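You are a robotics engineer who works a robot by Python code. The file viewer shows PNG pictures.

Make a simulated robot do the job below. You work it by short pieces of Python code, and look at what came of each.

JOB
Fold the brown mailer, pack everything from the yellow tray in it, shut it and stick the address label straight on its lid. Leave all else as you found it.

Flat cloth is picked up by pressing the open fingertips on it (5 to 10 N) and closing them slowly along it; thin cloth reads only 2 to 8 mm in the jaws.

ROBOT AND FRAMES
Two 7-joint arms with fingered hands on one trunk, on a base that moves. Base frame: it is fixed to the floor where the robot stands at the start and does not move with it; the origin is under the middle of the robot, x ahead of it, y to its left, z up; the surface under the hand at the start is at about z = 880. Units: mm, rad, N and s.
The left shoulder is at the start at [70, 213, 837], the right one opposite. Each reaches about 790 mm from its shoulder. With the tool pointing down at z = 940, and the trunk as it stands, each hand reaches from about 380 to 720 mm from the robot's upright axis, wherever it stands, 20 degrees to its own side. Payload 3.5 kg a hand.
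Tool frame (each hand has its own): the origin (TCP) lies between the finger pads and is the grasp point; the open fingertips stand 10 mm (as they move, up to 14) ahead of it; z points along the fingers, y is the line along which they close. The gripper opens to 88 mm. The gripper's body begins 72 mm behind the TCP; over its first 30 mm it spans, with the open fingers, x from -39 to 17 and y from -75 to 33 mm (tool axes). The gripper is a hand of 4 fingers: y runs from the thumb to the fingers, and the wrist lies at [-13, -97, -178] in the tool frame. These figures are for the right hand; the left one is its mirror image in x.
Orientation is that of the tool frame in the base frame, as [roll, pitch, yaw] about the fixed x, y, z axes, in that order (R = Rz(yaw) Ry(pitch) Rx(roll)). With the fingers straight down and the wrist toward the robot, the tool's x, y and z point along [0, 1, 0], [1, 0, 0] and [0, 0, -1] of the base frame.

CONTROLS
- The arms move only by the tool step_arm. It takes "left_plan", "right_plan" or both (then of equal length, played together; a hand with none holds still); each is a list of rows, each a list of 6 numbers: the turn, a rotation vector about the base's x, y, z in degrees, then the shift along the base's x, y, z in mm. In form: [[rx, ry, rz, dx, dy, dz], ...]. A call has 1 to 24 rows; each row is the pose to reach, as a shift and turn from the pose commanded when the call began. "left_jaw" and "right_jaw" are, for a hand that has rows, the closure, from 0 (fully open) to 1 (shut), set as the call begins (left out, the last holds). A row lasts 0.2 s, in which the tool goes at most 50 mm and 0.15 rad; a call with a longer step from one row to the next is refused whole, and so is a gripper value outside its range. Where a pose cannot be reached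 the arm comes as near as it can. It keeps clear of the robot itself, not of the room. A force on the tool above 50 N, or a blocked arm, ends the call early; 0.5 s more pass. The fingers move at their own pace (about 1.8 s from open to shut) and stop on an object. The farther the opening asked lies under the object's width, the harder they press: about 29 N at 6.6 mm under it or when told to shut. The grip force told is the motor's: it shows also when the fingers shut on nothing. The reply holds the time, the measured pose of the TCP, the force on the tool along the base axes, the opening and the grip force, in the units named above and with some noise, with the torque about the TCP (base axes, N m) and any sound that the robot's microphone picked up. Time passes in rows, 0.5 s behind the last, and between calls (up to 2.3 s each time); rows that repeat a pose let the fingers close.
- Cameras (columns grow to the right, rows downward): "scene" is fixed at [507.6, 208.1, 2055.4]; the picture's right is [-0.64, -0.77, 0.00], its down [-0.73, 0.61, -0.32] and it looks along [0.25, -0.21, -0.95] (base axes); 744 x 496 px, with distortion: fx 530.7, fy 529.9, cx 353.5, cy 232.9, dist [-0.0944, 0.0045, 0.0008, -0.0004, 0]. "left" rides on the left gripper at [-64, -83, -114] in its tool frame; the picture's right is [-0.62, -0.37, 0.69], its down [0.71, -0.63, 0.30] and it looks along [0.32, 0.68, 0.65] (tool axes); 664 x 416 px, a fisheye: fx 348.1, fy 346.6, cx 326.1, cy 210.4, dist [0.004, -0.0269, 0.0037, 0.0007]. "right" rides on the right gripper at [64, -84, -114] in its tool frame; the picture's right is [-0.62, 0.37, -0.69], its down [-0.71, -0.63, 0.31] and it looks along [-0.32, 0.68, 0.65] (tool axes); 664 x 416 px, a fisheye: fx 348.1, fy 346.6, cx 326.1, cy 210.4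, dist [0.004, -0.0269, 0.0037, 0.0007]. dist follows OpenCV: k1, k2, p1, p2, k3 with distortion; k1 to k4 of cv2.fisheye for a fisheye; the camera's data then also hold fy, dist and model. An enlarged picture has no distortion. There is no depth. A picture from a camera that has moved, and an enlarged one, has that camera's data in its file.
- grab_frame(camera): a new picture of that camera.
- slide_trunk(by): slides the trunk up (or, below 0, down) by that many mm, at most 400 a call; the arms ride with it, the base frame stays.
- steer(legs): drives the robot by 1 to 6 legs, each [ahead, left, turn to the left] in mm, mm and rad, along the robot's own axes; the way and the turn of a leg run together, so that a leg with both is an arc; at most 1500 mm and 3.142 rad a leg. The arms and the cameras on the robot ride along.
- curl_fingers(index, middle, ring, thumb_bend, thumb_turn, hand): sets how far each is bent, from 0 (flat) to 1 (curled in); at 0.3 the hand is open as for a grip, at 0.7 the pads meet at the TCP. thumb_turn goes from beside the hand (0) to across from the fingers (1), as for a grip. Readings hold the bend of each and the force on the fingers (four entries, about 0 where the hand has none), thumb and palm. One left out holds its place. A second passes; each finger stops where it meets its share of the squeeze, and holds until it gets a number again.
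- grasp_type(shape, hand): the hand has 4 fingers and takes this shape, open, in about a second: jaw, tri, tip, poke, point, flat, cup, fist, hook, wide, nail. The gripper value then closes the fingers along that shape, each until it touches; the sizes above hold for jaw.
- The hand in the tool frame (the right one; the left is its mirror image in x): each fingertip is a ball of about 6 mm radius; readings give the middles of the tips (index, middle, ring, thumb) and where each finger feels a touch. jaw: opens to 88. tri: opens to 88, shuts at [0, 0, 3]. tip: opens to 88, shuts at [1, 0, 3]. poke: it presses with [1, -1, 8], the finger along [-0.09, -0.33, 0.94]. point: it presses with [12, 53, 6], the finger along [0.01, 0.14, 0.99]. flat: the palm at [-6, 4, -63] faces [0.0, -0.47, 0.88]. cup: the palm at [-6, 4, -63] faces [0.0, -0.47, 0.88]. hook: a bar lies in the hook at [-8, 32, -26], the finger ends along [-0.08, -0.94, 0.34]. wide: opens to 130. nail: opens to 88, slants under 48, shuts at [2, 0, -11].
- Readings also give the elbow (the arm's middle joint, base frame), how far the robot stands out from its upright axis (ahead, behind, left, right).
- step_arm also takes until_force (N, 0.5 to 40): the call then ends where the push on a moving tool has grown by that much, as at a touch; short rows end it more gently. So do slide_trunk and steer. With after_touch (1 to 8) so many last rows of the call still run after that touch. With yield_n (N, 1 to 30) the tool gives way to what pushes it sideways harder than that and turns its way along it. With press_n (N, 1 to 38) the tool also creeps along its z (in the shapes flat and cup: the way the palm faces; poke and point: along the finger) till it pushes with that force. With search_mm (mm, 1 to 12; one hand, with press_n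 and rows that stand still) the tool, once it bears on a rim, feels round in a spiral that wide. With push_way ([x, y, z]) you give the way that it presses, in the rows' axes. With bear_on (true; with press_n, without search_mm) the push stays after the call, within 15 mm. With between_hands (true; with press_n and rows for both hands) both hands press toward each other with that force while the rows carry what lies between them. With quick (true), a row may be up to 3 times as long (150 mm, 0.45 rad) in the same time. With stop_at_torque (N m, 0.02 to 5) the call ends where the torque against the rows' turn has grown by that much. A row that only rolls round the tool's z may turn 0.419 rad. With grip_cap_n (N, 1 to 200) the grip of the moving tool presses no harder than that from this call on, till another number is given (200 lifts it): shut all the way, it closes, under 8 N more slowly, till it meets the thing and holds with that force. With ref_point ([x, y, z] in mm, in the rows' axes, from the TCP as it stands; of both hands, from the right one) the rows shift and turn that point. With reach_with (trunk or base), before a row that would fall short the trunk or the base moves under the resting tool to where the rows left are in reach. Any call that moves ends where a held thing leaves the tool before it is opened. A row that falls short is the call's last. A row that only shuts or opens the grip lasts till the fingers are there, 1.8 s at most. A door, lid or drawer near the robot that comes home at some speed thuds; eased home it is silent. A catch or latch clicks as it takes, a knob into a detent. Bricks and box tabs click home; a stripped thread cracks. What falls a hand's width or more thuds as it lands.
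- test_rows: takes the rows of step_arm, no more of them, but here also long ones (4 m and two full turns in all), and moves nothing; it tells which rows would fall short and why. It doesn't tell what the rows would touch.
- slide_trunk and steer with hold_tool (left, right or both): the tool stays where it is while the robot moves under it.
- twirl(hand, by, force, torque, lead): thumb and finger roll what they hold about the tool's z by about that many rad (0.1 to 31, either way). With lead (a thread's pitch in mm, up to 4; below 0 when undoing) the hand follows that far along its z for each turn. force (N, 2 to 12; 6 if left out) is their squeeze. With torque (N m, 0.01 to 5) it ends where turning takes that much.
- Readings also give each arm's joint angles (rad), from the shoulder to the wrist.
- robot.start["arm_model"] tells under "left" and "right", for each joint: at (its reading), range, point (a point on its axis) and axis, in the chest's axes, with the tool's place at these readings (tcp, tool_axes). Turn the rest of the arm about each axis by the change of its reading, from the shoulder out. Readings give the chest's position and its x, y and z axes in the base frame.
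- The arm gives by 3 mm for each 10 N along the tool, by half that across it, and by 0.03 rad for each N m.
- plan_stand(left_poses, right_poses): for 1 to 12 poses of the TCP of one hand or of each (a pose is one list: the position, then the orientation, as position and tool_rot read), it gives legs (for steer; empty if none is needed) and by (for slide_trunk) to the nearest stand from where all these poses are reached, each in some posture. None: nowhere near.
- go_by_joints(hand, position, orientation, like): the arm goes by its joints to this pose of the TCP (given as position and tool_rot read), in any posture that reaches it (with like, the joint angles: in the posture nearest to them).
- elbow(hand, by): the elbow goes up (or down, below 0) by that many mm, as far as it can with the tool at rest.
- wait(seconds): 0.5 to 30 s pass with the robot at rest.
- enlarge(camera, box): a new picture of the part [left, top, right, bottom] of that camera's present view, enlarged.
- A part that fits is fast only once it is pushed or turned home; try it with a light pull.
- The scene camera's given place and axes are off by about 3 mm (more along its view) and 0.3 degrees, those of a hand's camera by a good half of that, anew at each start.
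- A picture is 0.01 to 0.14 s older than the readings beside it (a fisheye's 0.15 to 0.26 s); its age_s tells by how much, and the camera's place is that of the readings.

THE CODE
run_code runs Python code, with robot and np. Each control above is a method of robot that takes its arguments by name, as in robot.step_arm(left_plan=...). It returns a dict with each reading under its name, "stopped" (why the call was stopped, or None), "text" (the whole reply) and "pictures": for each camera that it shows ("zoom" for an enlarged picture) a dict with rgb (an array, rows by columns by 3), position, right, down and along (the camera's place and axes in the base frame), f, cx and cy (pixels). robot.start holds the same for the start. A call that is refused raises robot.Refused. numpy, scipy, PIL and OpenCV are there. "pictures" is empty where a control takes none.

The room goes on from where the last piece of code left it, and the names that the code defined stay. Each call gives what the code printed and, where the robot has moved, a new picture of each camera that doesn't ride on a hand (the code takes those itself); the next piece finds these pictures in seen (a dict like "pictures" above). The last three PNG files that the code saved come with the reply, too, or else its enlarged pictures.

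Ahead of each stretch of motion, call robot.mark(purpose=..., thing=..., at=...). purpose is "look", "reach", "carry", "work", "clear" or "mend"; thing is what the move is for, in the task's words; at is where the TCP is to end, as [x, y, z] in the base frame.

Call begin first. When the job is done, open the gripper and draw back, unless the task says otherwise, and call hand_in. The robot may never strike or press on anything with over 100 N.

Request:
begin()

```text
The code runs in /workdir/runs/start0.
clock: 0.0
left_position: [526.9, 196.1, 1100.0]
left_tool_rot: [-3.141, -0.001, 1.572]
left_ft_force: [0.3, 0.2, 1.1]
left_wrist_torque: [0.0, 0.01, -0.03]
left_gripper_width: 87.6
left_grasp_force: 0.1
left_shape: jaw
left_bend: [0.3, 0.3, 0.3, 0.3, 0.97]
left_finger forces: [0.0, 0.0, 0.0, 0.0, 0.0, 0.1]
left_fingertips: [[-4.4, 48.7, 2.1], [9.5, 50.0, 2.9], [22.9, 50.2, 0.8], [0.2, -49.9, 0.3]]
left_joint angles: [2.751, -0.063, 0.082, 0.583, 0.656, -1.508, -0.56]
left_elbow: [209.0, 193.5, 1099.8]
right_position: [483.3, -287.8, 1078.6]
right_tool_rot: [-3.14, -0.001, 1.571]
right_ft_force: [-0.1, 0.5, -0.5]
right_wrist_torque: [0.04, -0.01, 0.01]
right_gripper_width: 87.6
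right_grasp_force: 0.0
right_shape: jaw
right_bend: [0.3, 0.3, 0.3, 0.3, 0.97]
right_finger forces: [0.0, 0.0, 0.1, 0.0, 0.1, 0.0]
right_fingertips: [[4.9, 49.1, 2.0], [-8.8, 49.8, 3.0], [-23.7, 50.3, 0.5], [-0.2, -50.6, 0.4]]
right_joint angles: [2.913, 0.129, 0.192, 0.841, 1.059, -1.307, -1.019]
right_elbow: [162.7, -246.2, 1117.5]
trunk travel left (down, up): [-400.0, 440.0]
robot x, y, heading: [1.5, 2.7, -0.0]
stands out: [590.0, 265.0, 269.0, 349.0]
chest position: [2.6, 0.1, 838.0]
chest axes: [[1.0, 0.0, -0.0027], [0.0, 1.0, 0.0003], [0.0027, -0.0003, 1.0]]
at 0 s; pictures: scene
```

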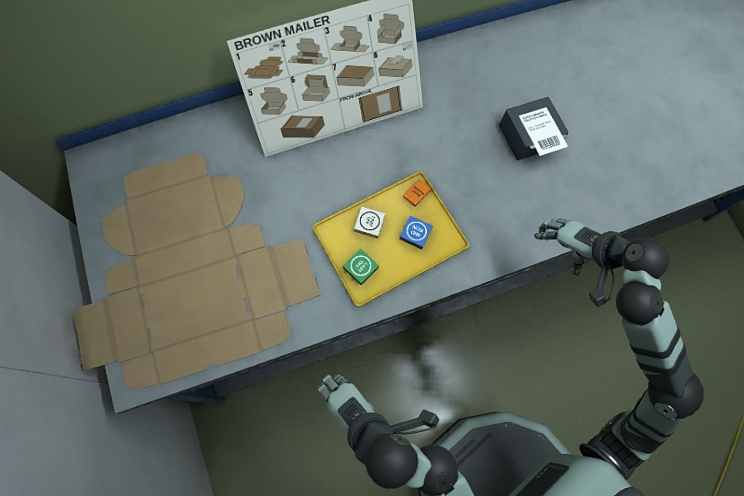

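```python
from PIL import Image
import cv2, json
def save(p,name):
    Image.fromarray(p['rgb']).save(name)
print(robot.start.keys())
r=robot.enlarge(camera='scene',box=[220,0,430,160]); save(r['pictures']['zoom'],'card.png')
print({k:v for k,v in r['pictures']['zoom'].items() if k!='rgb'}, r['pictures']['zoom']['rgb'].shape)
r=robot.enlarge(camera='scene',box=[60,140,330,400]); save(r['pictures']['zoom'],'blank.png')
r=robot.enlarge(camera='scene',box=[300,80,590,320]); save(r['pictures']['zoom'],'tray.png')
print(robot.start['arm_model'])
```

```text
dict_keys(['stopped', 'text', 'clock', 'left_position', 'left_tool_rot', 'left_ft_force', 'left_wrist_torque', 'left_gripper_width', 'left_grasp_force', 'left_shape', 'left_bend', 'left_finger forces', 'left_fingertips', 'left_joint angles', 'left_elbow', 'right_position', 'right_tool_rot', 'right_ft_force', 'right_wrist_torque', 'right_gripper_width', 'right_grasp_force', 'right_shape', 'right_bend', 'right_finger forces', 'right_fingertips', 'right_joint angles', 'right_elbow', 'trunk travel left (down, up)', 'robot x, y, heading', 'stands out', 'chest position', 'chest axes', 'pictures', 'arm_model'])
{'position': array([ 507.6,  208.1, 2055.4]), 'right': array([-0.6416, -0.767 ,  0.    ]), 'down': array([-0.726 ,  0.6074, -0.3225]), 'along': array([ 0.2474, -0.2069, -0.9466]), 'f': 1596.6, 'cx': 460.3, 'cy': 720.3, 'age_s': 0.106} (500, 744, 3)
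{'left': {'at': [2.75116, -0.06301, 0.08133, 0.58207, 0.65624, -1.50796, -0.55938], 'range': [[-1.15192, 2.96706], [-0.40143, 2.56563], [-2.56563, 2.56563], [0.03491, 2.51327], [-1.46608, 1.46608], [-2.00713, 2.00713], [-3.00197, 3.00197]], 'point': [[67.8, 145.7, 0.3], [67.8, 213.2, 0.3], [101.2, 207.6, 82.1], [205.8, 192.3, 261.9], [371.5, 171.8, 410.3], [423.0, 210.1, 443.7], [456.2, 210.1, 399.9]], 'axis': [[0.0, -1.0, 0.0003], [-0.9258, 0.0001, 0.3781], [-0.3773, 0.0627, -0.9239], [0.099, 0.9947, 0.027], [-0.5617, 0.0334, 0.8267], [0.4227, -0.8473, 0.3215], [-0.6052, 0.0001, 0.7961]], 'slides': [False, False, False, False, False, False, False], 'tcp': [520.6, 197.5, 266.3], 'tool_axes': [[-0.0002, 1.0, -0.0004], [1.0, 0.0002, 0.0042], [0.0042, -0.0004, -1.0]]}, 'right': {'at': [2.91313, 0.12968, 0.19146, 0.84177, 1.05959, -1.3069, -1.01927], 'range': [[-1.15192, 2.96706], [-0.40143, 2.56563], [-2.56563, 2.56563], [0.03491, 2.51327], [-1.46608, 1.46608], [-2.00713, 2.00713], [-3.00197, 3.00197]], 'point': [[67.8, -145.1, 0.4], [67.8, -212.6, 0.4], [87.4, -224.0, 86.0], [161.1, -245.2, 280.0], [339.2, -239.5, 414.9], [379.7, -299.0, 422.0], [413.0, -299.0, 378.2]], 'axis': [[0.0, -1.0, 0.0003], [0.9746, -0.0001, -0.2238], [0.2219, -0.1291, 0.9665], [-0.157, 0.9735, 0.1661], [0.4755, 0.2219, -0.8513], [-0.6781, -0.524, -0.5153], [0.6052, -0.0002, -0.7961]], 'slides': [False, False, False, False, False, False, False], 'tcp': [477.3, -286.4, 244.6], 'tool_axes': [[0.0001, 1.0, -0.0002], [1.0, -0.0001, 0.0042], [0.0042, -0.0002, -1.0]]}}
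at 0 s; pictures: card.png, blank.png, tray.png
```

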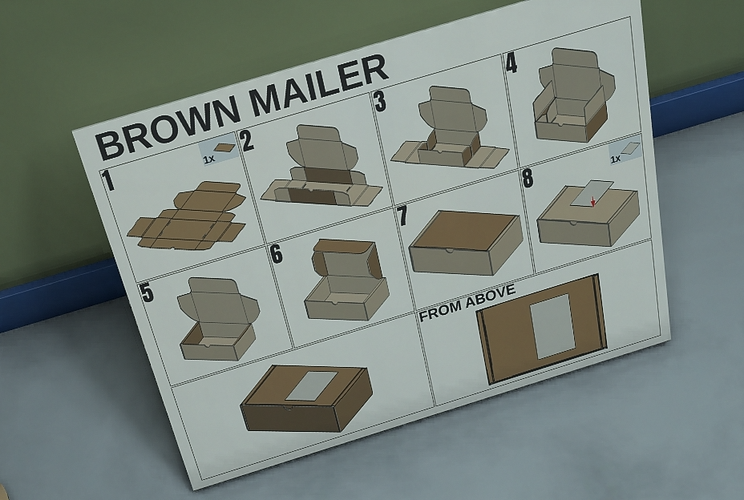

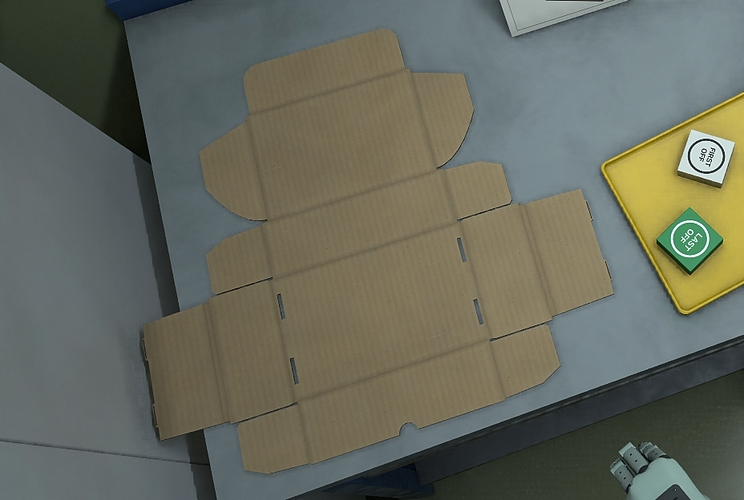

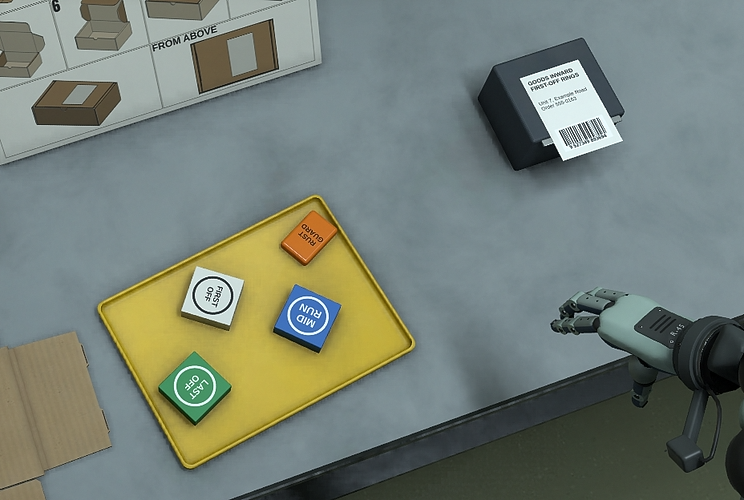

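```python
def zoom(box,name,cam='scene',scale=1):
    r=robot.enlarge(camera=cam,box=box); p=r['pictures']['zoom']
    im=Image.fromarray(p['rgb'])
    if scale!=1: im=im.resize((int(im.width*scale),int(im.height*scale)),Image.LANCZOS)
    im.save(name); return p
zoom([235,30,335,100],'c1.png',scale=1.6)
zoom([322,5,422,85],'c2.png',scale=1.6)
zoom([250,60,420,150],'c3.png',scale=1.6)
```

```text
at 0 s; pictures: c1.png, c2.png, c3.png
```

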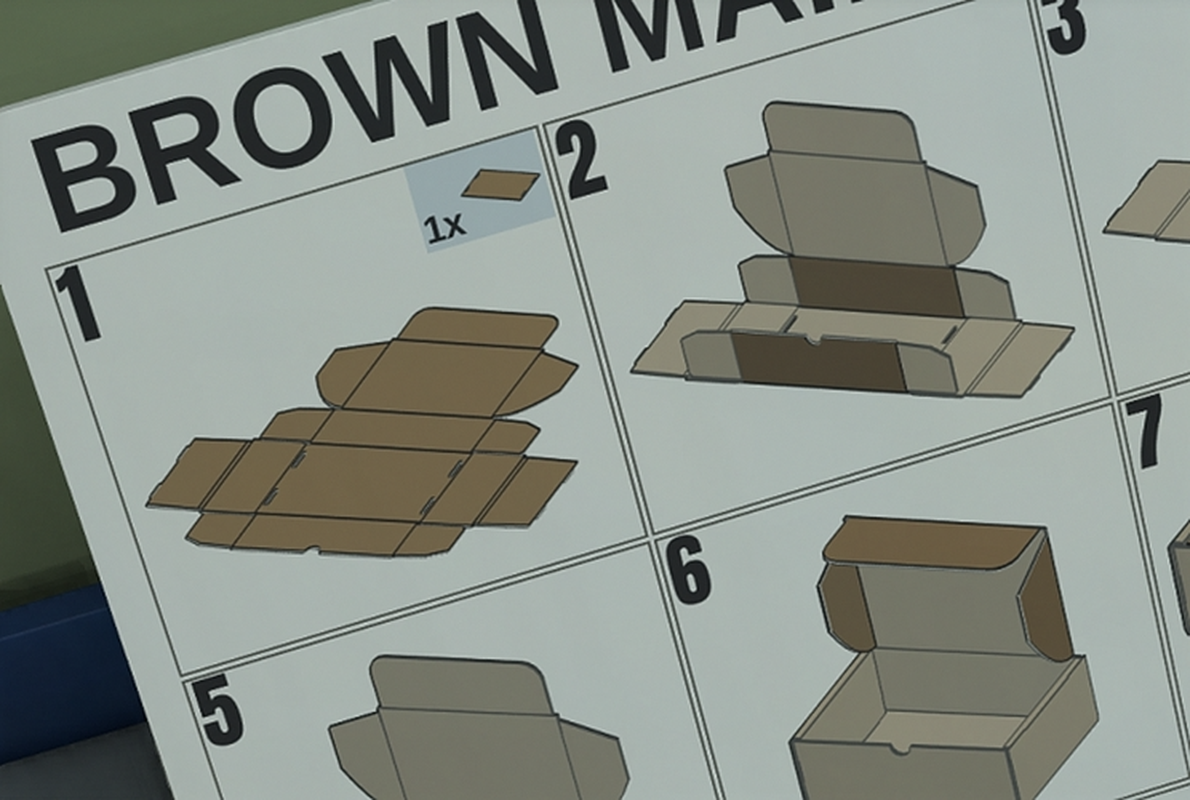

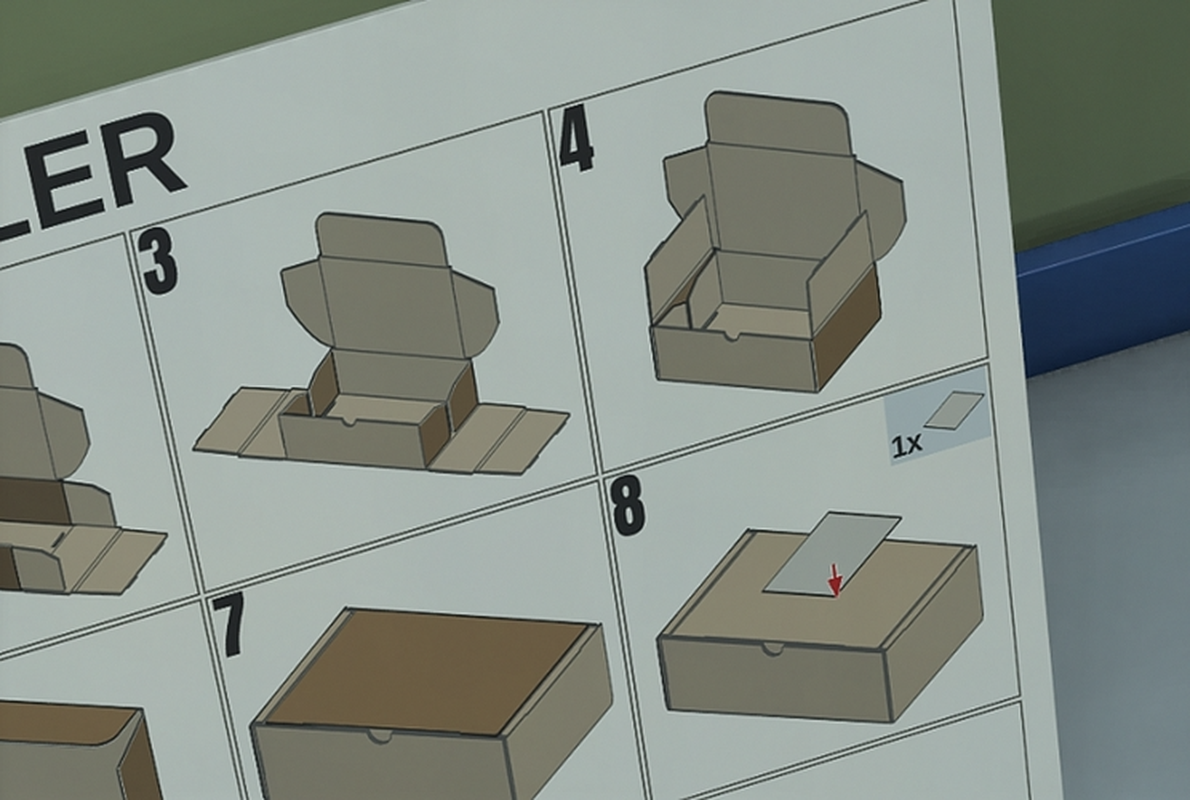

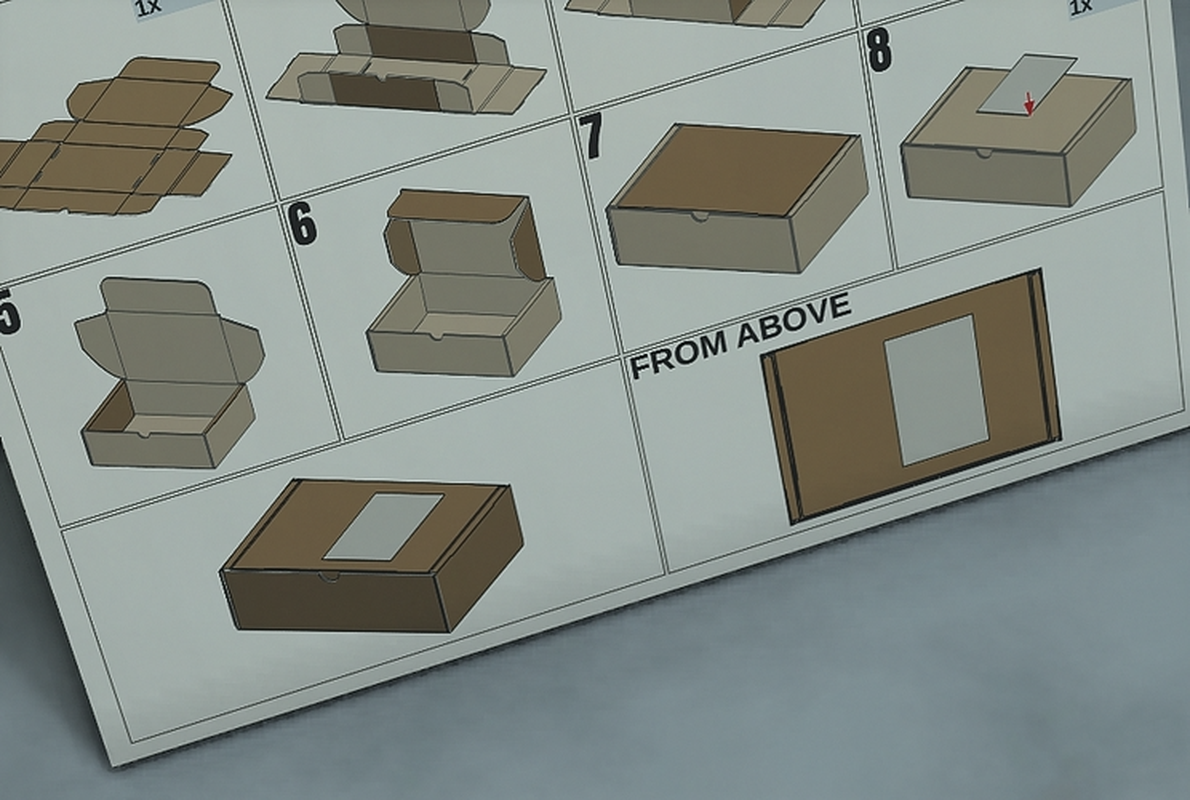

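```python
def proj(p,P):
    P=np.asarray(P,float); d=P-np.asarray(p['position'])
    x=d@np.asarray(p['right']); y=d@np.asarray(p['down']); z=d@np.asarray(p['along'])
    a=x/z; b=y/z
    model=p.get('model'); dist=p.get('dist')
    fy=p.get('fy',p['f'])
    if dist is not None and len(dist)==5:
        k1,k2,p1,p2,k3=dist; r2=a*a+b*b; s=1+k1*r2+k2*r2**2+k3*r2**3
        a,b=a*s+2*p1*a*b+p2*(r2+2*a*a), b*s+p1*(r2+2*b*b)+2*p2*a*b
    elif dist is not None and len(dist)==4:
        rr=np.sqrt(x*x+y*y)+1e-9; th=np.arctan2(rr,z); k=dist
        td=th*(1+k[0]*th**2+k[1]*th**4+k[2]*th**6+k[3]*th**8)
        a=x/rr*td; b=y/rr*td
    return np.stack([p['cx']+p['f']*a,p['cy']+fy*b],-1)
def ray(p,uv):
    fy=p.get('fy',p['f']); dist=p.get('dist')
    K=np.array([[p['f'],0,p['cx']],[0,fy,p['cy']],[0,0,1.]])
    pt=np.array(uv,float).reshape(1,1,2)
    if dist is not None and len(dist)==5: a,b=cv2.undistortPoints(pt,K,np.array(dist,float))[0,0]
    elif dist is not None and len(dist)==4: a,b=cv2.fisheye.undistortPoints(pt,K,np.array(dist,float))[0,0]
    else: a,b=(uv[0]-p['cx'])/p['f'],(uv[1]-p['cy'])/fy
    d=a*np.asarray(p['right'])+b*np.asarray(p['down'])+np.asarray(p['along']); return d/np.linalg.norm(d)
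def hit(p,uv,z):
    d=ray(p,uv); o=np.asarray(p['position']); return o+d*(z-o[2])/d[2]
def ortho(p,xr,yr,z,s=1.0,grid=50,name=None):
    # picture: up=+x, left=+y
    xs=np.arange(xr[1],xr[0],-1/s); ys=np.arange(yr[1],yr[0],-1/s)
    Y,X=np.meshgrid(ys,xs); P=np.stack([X,Y,np.full_like(X,z)],-1)
    uv=proj(p,P).astype(np.float32)
    im=cv2.remap(p['rgb'],uv[...,0],uv[...,1],cv2.INTER_CUBIC)
    im=np.ascontiguousarray(im)
    if grid:
        for x in range(int(np.ceil(xr[0]/grid))*grid,xr[1],grid):
            r_=int(round((xr[1]-x)*s)); cv2.line(im,(0,r_),(12,r_),(255,0,0),1); cv2.putText(im,str(x),(14,r_+4),0,0.4,(255,0,0),1)
            for y in range(int(np.ceil(yr[0]/grid))*grid,yr[1],grid):
                cv2.drawMarker(im,(int(round((yr[1]-y)*s)),r_),(255,0,0),cv2.MARKER_CROSS,5,1)
        for y in range(int(np.ceil(yr[0]/grid))*grid,yr[1],grid):
            c=int(round((yr[1]-y)*s)); cv2.line(im,(c,0),(c,10),(255,0,0),1); cv2.putText(im,str(y),(c-14,22),0,0.4,(255,0,0),1)
    if name: Image.fromarray(im).save(name)
    return im
sc=robot.grab_frame(camera='scene')['pictures']['scene']
print({k:v for k,v in sc.items() if k!='rgb'})
ortho(sc,(200,1500),(-700,1000),880,0.7,100,'o.png')
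pl=robot.grab_frame(camera='left')['pictures']['left']; save(pl,'l.png')
pr=robot.grab_frame(camera='right')['pictures']['right']; save(pr,'r.png')
print({k:v for k,v in pl.items() if k!='rgb'})
```

```text
{'position': array([ 507.6,  208.1, 2055.4]), 'right': array([-0.6416, -0.767 ,  0.    ]), 'down': array([-0.726 ,  0.6074, -0.3225]), 'along': array([ 0.2474, -0.2069, -0.9466]), 'f': 530.7, 'cx': 353.5, 'cy': 232.9, 'fy': 529.9, 'dist': array([-0.0944,  0.0045,  0.0008, -0.0004,  0.    ]), 'model': 'radial', 'age_s': 0.106}
{'position': array([ 441.8,  131.6, 1214.8]), 'right': array([-0.3685, -0.6197, -0.693 ]), 'down': array([-0.6304,  0.7144, -0.3037]), 'along': array([ 0.6833,  0.325 , -0.6539]), 'f': 348.1, 'cx': 326.1, 'cy': 210.4, 'fy': 346.6, 'dist': array([ 0.004 , -0.0269,  0.0037,  0.0007]), 'model': 'fisheye', 'age_s': 0.183}
at 0 s; pictures: o.png, l.png, r.png
```

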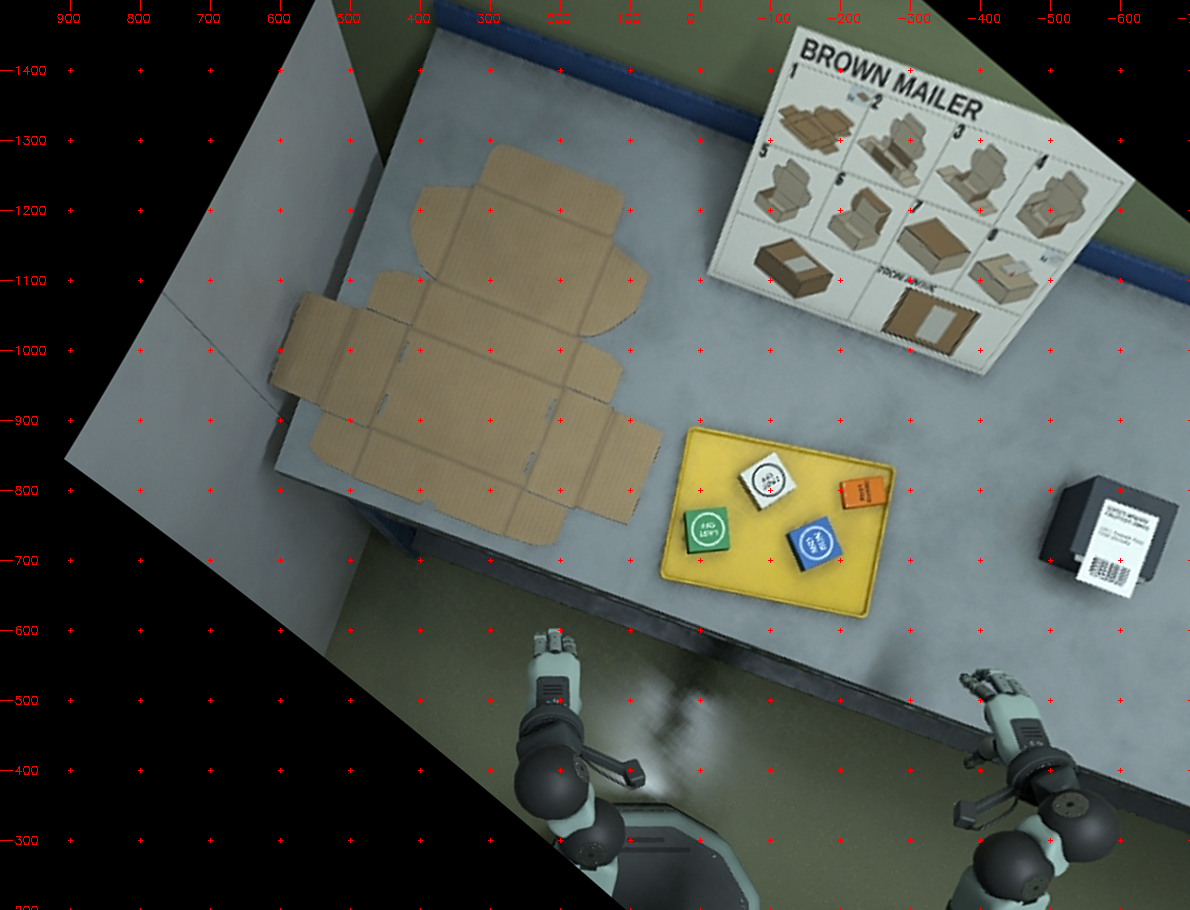

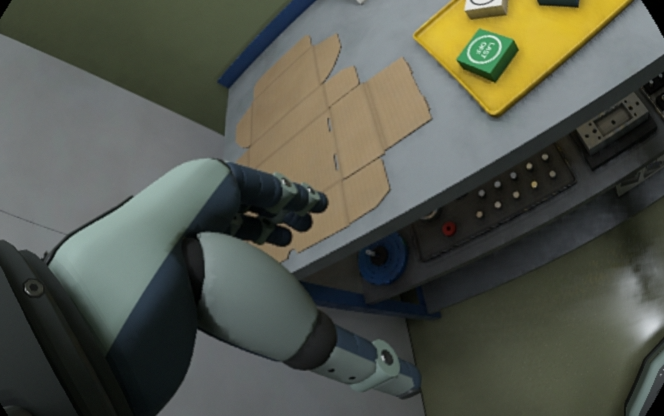

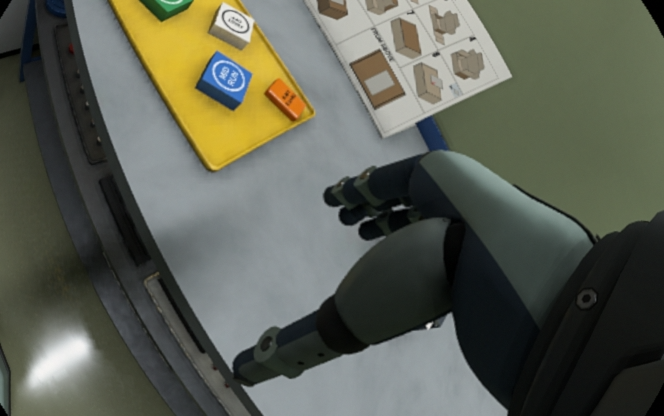

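```python
def Z(box,cam='scene'):
    return robot.enlarge(camera=cam,box=[int(b) for b in box])['pictures']['zoom']
class Fr:
    def __init__(s,o,ang):
        s.o=np.array([o[0],o[1],0.]); s.ang=ang; c,n=np.cos(ang),np.sin(ang); s.R=np.array([[c,-n,0],[n,c,0],[0,0,1.]])
    def w(s,p): return np.asarray(p,float)@s.R.T+s.o
    def l(s,P): return (np.asarray(P,float)-s.o)@s.R
def orthoF(ps,F,ur,vr,z,s=2.0,grid=50,name=None):
    if isinstance(ps,dict): ps=[ps]
    us=np.arange(ur[1],ur[0],-1/s); vs=np.arange(vr[1],vr[0],-1/s)
    V,U=np.meshgrid(vs,us); P=F.w(np.stack([U,V,np.full_like(U,z)],-1))
    out=np.zeros(U.shape+(3,),np.uint8)
    for p in ps:
        uv=proj(p,P).astype(np.float32); h,w=p['rgb'].shape[:2]
        m=(uv[...,0]>1)&(uv[...,0]<w-2)&(uv[...,1]>1)&(uv[...,1]<h-2)
        im=cv2.remap(p['rgb'],uv[...,0],uv[...,1],cv2.INTER_CUBIC); out[m]=im[m]
    im=out
    if grid:
        for x in range(int(np.ceil(ur[0]/grid))*grid,ur[1],grid):
            r_=int(round((ur[1]-x)*s)); cv2.putText(im,str(x),(2,r_+4),0,0.4,(255,0,0),1)
            for y in range(int(np.ceil(vr[0]/grid))*grid,vr[1],grid):
                cv2.drawMarker(im,(int(round((vr[1]-y)*s)),r_),(255,0,0),cv2.MARKER_CROSS,5,1)
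        for y in range(int(np.ceil(vr[0]/grid))*grid,vr[1],grid):
            c=int(round((vr[1]-y)*s)); cv2.putText(im,str(y),(c-12,12),0,0.4,(255,0,0),1)
    if name: Image.fromarray(im).save(name)
    return im
tiles=[sc]+[Z([x,y,x+150,y+100]) for x in (50,190) for y in (140,225,310)]
B=Fr((905,335),np.radians(-21.5))
orthoF(tiles,B,(-200,420),(-340,340),883,1.8,50,'o.png')
print(hit(sc,(192,402),0),hit(sc,(213,495),0), B.l(hit(sc,(192,402),0)),B.l(hit(sc,(213,495),0)))
zoom([0,120,280,496],'w.png')
```

```text
[918.86473909 653.92131919   0.        ] [604.58682378 785.14111255   0.        ] [-103.98505788  301.81144207    0.        ] [-444.48696675  308.71740158    0.        ]
at 0 s; pictures: o.png, w.png
```

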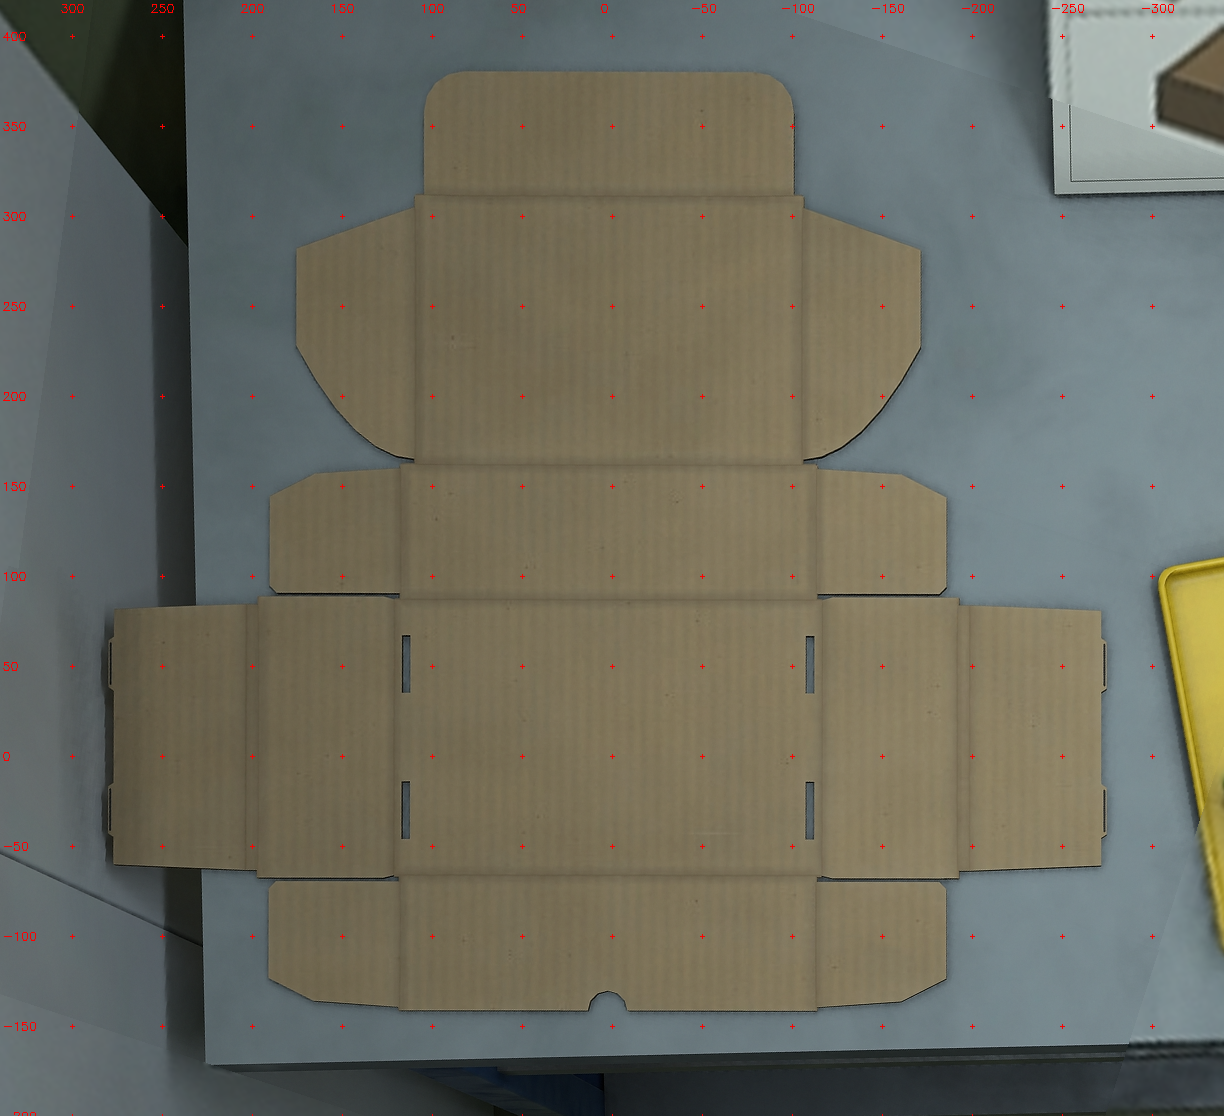

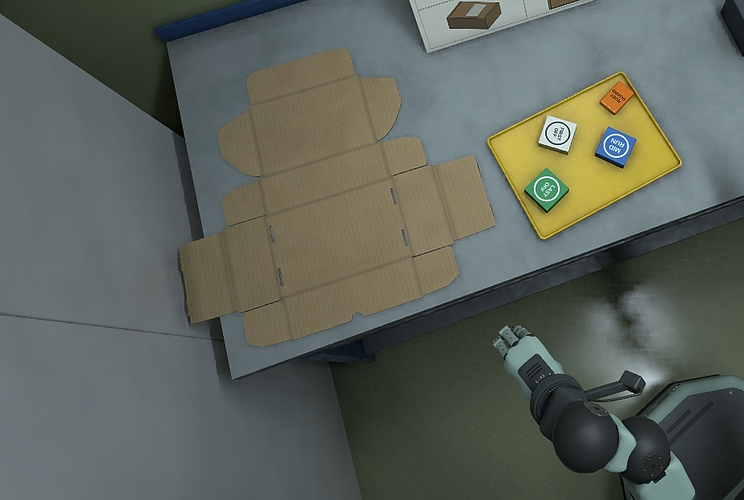

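```python
za=zoom([330,100,440,230],'a.png','left',1.5)
zb=zoom([240,230,340,330],'b.png','scene',1.5)
zc=zoom([60,280,160,400],'c.png','scene',1.5)
def hitv(p,uv,F,v):
    d=ray(p,uv)@F.R; o=F.l(p['position']); return o+d*(v-o[1])/d[1]
for uv in [(0,173),(76,222),(0,360),(100,383)]: print(hitv(sc,uv,B,303))
```

```text
[ 360.62573616  303.         1074.48184909]
[375.58100448 303.         728.26914178]
[ -56.05003289  303.         1143.19331608]
[-73.1955154  303.         751.36127571]
at 0 s; pictures: a.png, b.png, c.png
```

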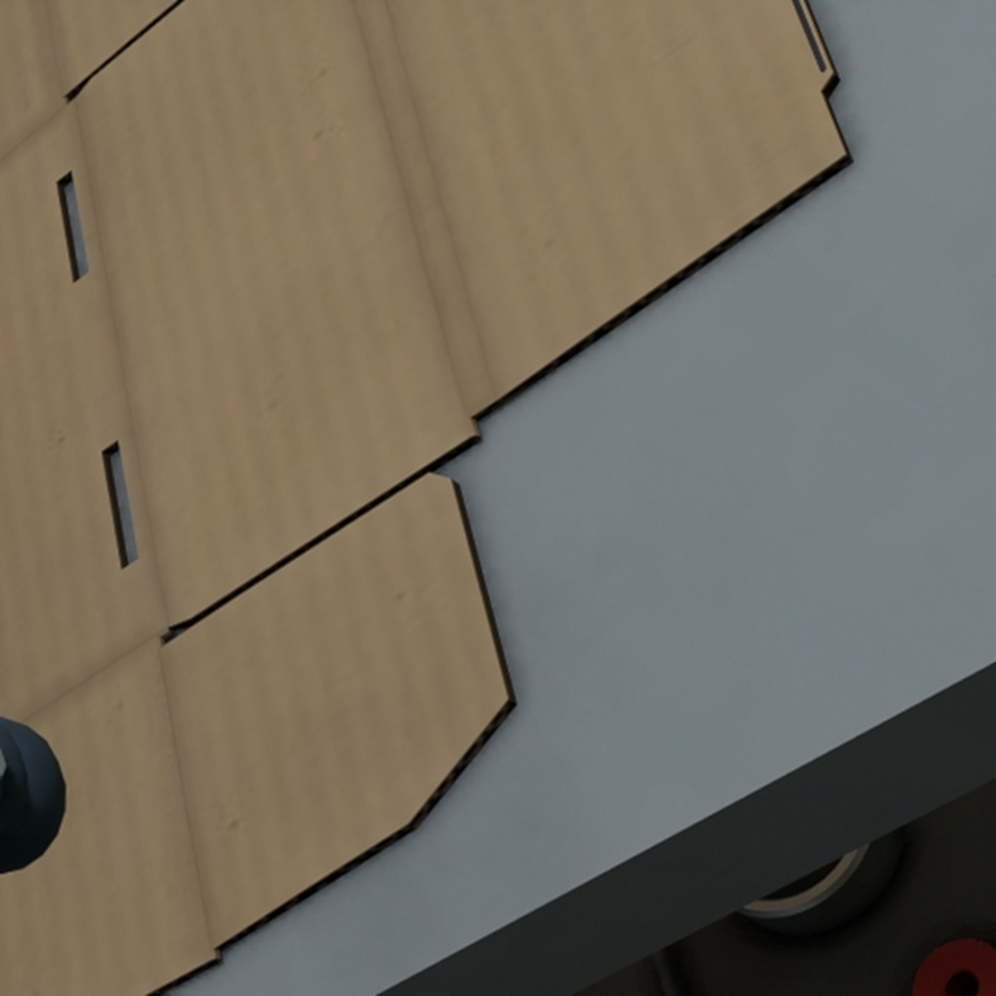

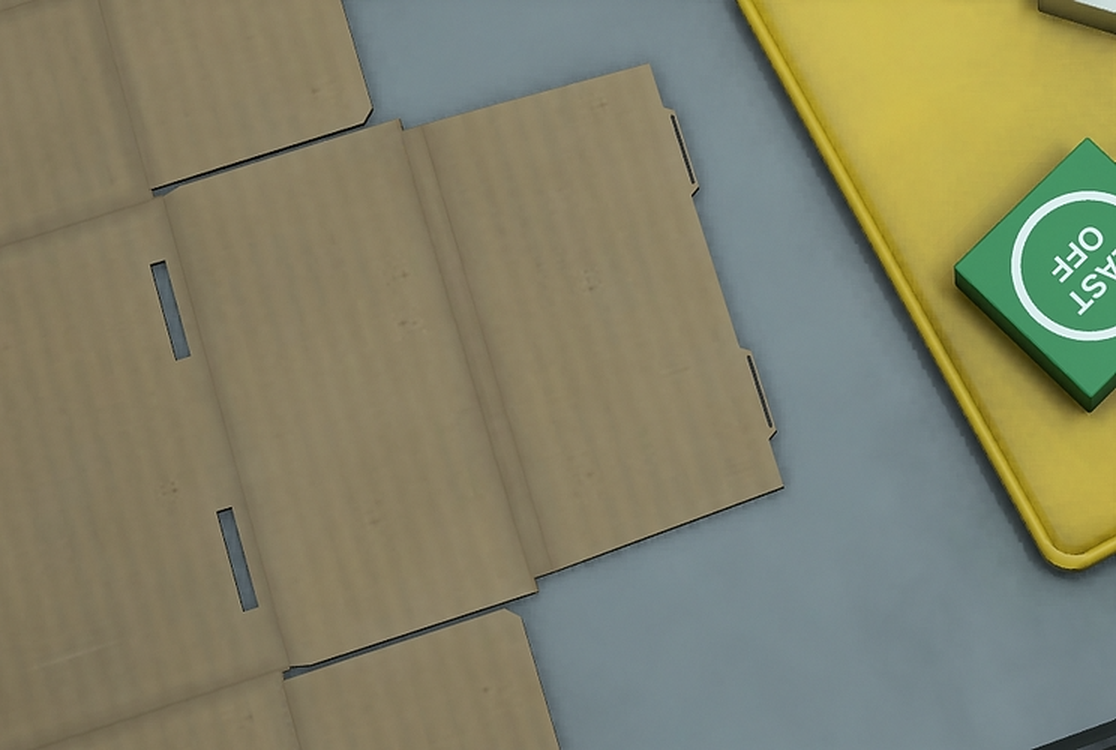

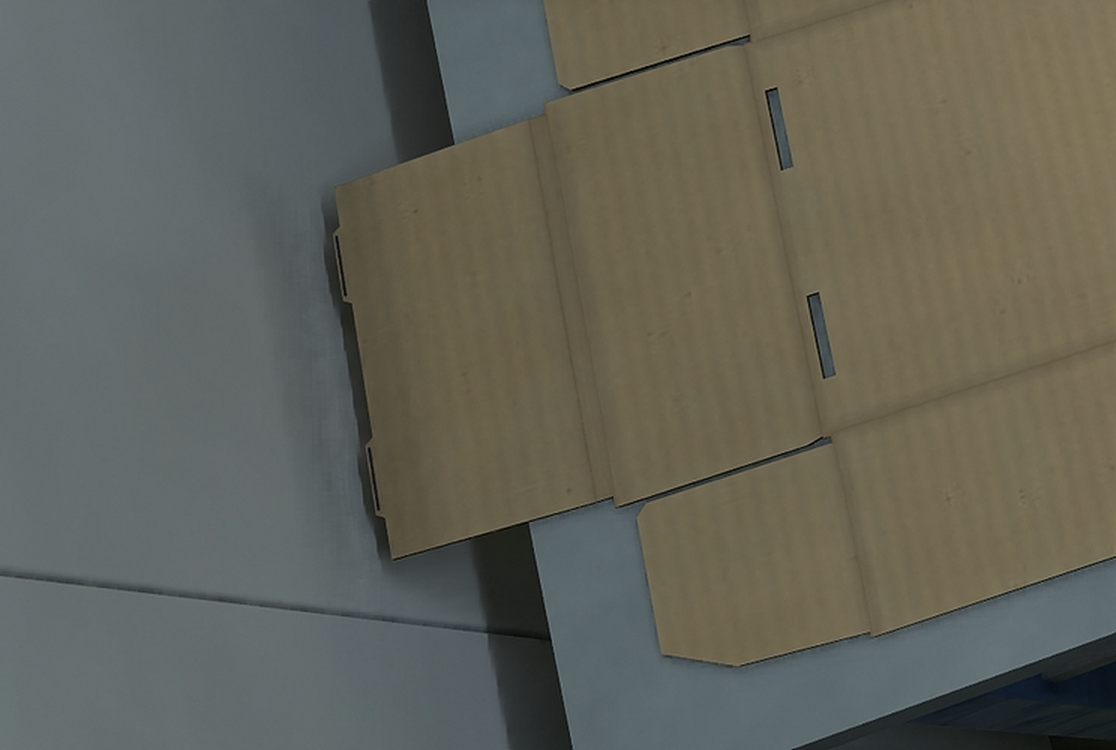

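```python
zoom([200,140,440,416],'a.png','left',1.2)
zoom([520,200,670,320],'b.png','scene',1.5)
zoom([305,365,465,496],'c.png','scene',1.5)
```

```text
at 0 s; pictures: a.png, b.png, c.png
```

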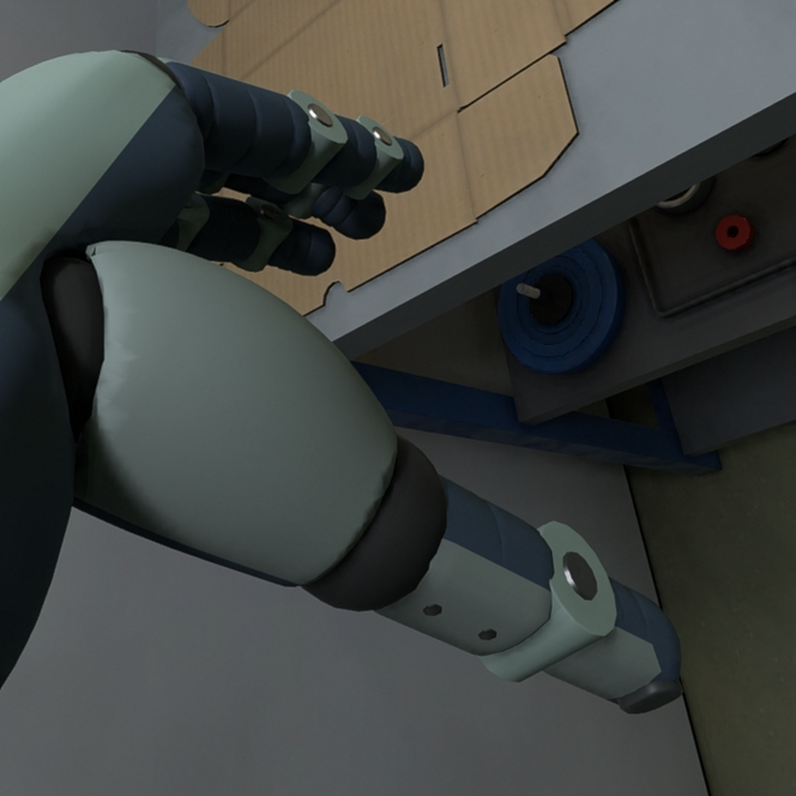

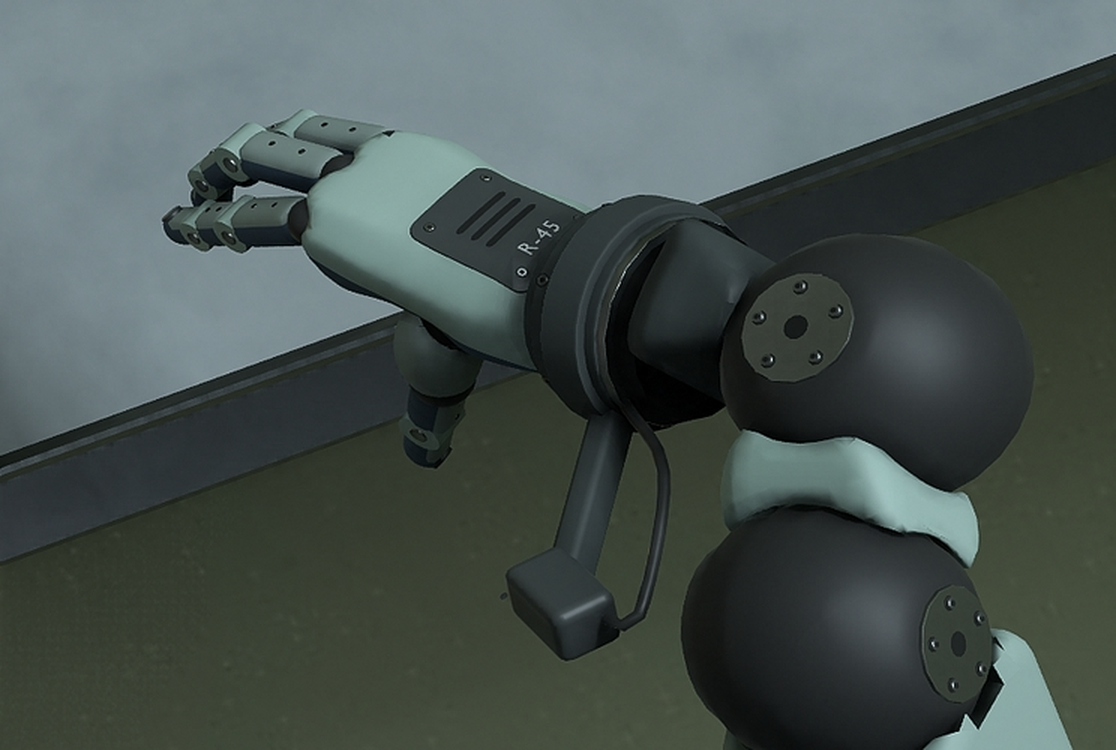

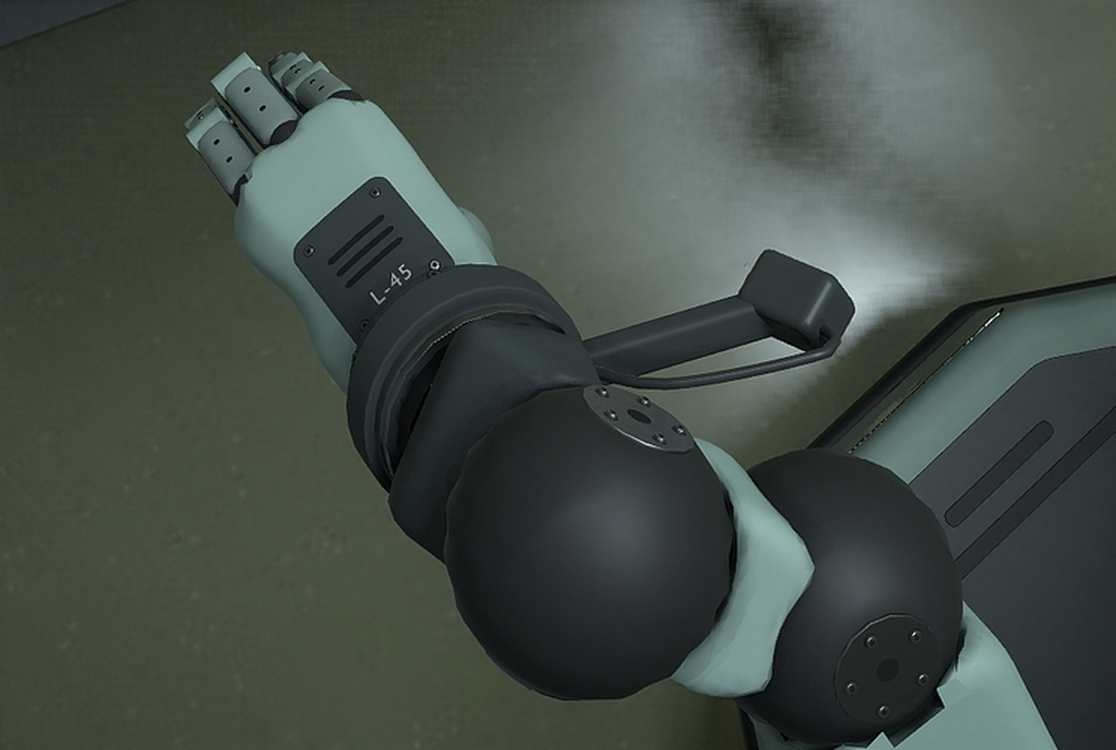

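```python
from scipy.spatial.transform import Rotation as Rot
from scipy.optimize import least_squares
np.set_printoptions(precision=2,suppress=True,linewidth=160)
S=robot.start
def Rm(e): return Rot.from_euler('xyz',e).as_matrix()
def toolpose(r,h): return np.array(r[h+'_position'],float),Rm(r[h+'_tool_rot'])
def tri(rays):
    A=np.zeros((3,3)); b=np.zeros(3)
    for o,d in rays:
        M=np.eye(3)-np.outer(d,d); A+=M; b+=M@o
    P=np.linalg.solve(A,b); return P,[float(np.linalg.norm(np.cross(P-o,d))) for o,d in rays]
zl=Z([200,140,440,416],'left'); zr=Z([520,200,670,320])
def trayl(p,uv,h,mirror=False):
    P,R=toolpose(S,h); o=(np.array(p['position'])-P)@R; d=ray(p,uv)@R
    if mirror: o=o*[-1,1,1]; d=d*[-1,1,1]
    return o,d
for nm,a,b in [('idx PIP screw',(319,113),(233,238)),('idx DIP screw',(382,133),(198,238)),('thumb IP screw',(581,574),(420,435)),('idx MCP',(180,100),(298,215)),('thumb MCP',(392,520),(440,390)),('thumb CMC',(80,370),(430,330))]:
    print(nm,tri([trayl(zl,np.array(a)/1.2,'left',True),trayl(zr,np.array(b)/1.5,'right')]))
# bench height from scene+left
zs=Z([240,230,340,330]); za=Z([330,100,440,230],'left')
for a,b in [((783,488),(848,157)),((537,591),(477,433)),((524,618),(455,481))]:
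    print(tri([(zs['position'],ray(zs,np.array(a)/1.5)),(za['position'],ray(za,np.array(b)/1.5))]))
AM=S['arm_model']
def fk(h,q,all_=False):
    m=AM[h]; R=np.eye(3); t=np.zeros(3); pts=[]; axs=[]
    for i in range(7):
        p=np.array(m['point'][i]); a=np.array(m['axis'][i]); a=a/np.linalg.norm(a)
        pts.append(R@p+t); axs.append(R@a)
        Ri=Rot.from_rotvec(a*(q[i]-m['at'][i])).as_matrix()
        t=R@(p-Ri@p)+t; R=R@Ri
    P=R@np.array(m['tcp'])+t; T=R@np.array(m['tool_axes']).T
    return (P,T,np.array(pts),np.array(axs)) if all_ else (P,T)
for h in ('left','right'):
    P,T,pts,axs=fk(h,np.zeros(7),True); print(h,P,'\n',T,'\n',np.c_[pts,axs])
```

```text
idx PIP screw (array([ 16.06,  29.04, -33.99]), [1.0879129794529079, 1.087912979452947])
idx DIP screw (array([ 14.65,  36.38, -14.36]), [1.0504632899959059, 1.050463289995921])
thumb IP screw (array([ 12.35, -52.37, -21.82]), [1.2965165931092535, 1.2965165931092715])
idx MCP (array([ 10.63,  21.4 , -60.75]), [0.20635480114659735, 0.20635480114666027])
thumb MCP (array([ 10.28, -45.04, -47.6 ]), [1.3865901885282863, 1.386590188528205])
thumb CMC (array([ 12.44, -30.26, -78.97]), [4.344992602555633, 4.3449926025557])
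(array([747.76, 103.09, 887.08]), [2.3067116885361214, 2.306711688536135])
(array([771.27, 178.48, 885.79]), [2.604612653119995, 2.6046126531200327])
(array([767.28, 186.83, 885.92]), [2.166111599591136, 2.1661115995911104])
left [  40.2   200.38 -789.04] 
 [[ 0.   0.8 -0.6]
 [ 1.  -0.  -0. ]
 [-0.  -0.6 -0.8]] 
 [[  67.8   145.7     0.3     0.     -1.      0.  ]
 [  67.81  213.2     0.26    1.     -0.      0.  ]
 [  68.05  213.12  -88.27   -0.      0.      1.  ]
 [  39.66  213.06 -294.9    -0.      1.     -0.  ]
 [  69.18  213.03 -516.33    1.      0.      0.  ]
 [  69.33  212.95 -588.68    0.     -1.      0.  ]
 [  69.42  212.99 -643.64   -0.      0.      1.  ]]
right [  40.22 -200.26 -789.02] 
 [[-0.   0.8 -0.6]
 [ 1.  -0.  -0. ]
 [-0.  -0.6 -0.8]] 
 [[  67.8  -145.1     0.4     0.     -1.      0.  ]
 [  67.8  -212.6     0.44   -1.     -0.     -0.  ]
 [  68.09 -212.6   -88.11    0.     -0.     -1.  ]
 [  39.71 -212.67 -294.78   -0.      1.     -0.  ]
 [  69.2  -212.76 -516.32   -1.     -0.     -0.  ]
 [  69.38 -212.84 -588.65    0.     -1.      0.  ]
 [  69.51 -212.85 -643.67    0.     -0.     -1.  ]]
at 0 s; pictures: 025_zoom.png, 026_zoom.png, 027_zoom.png
```

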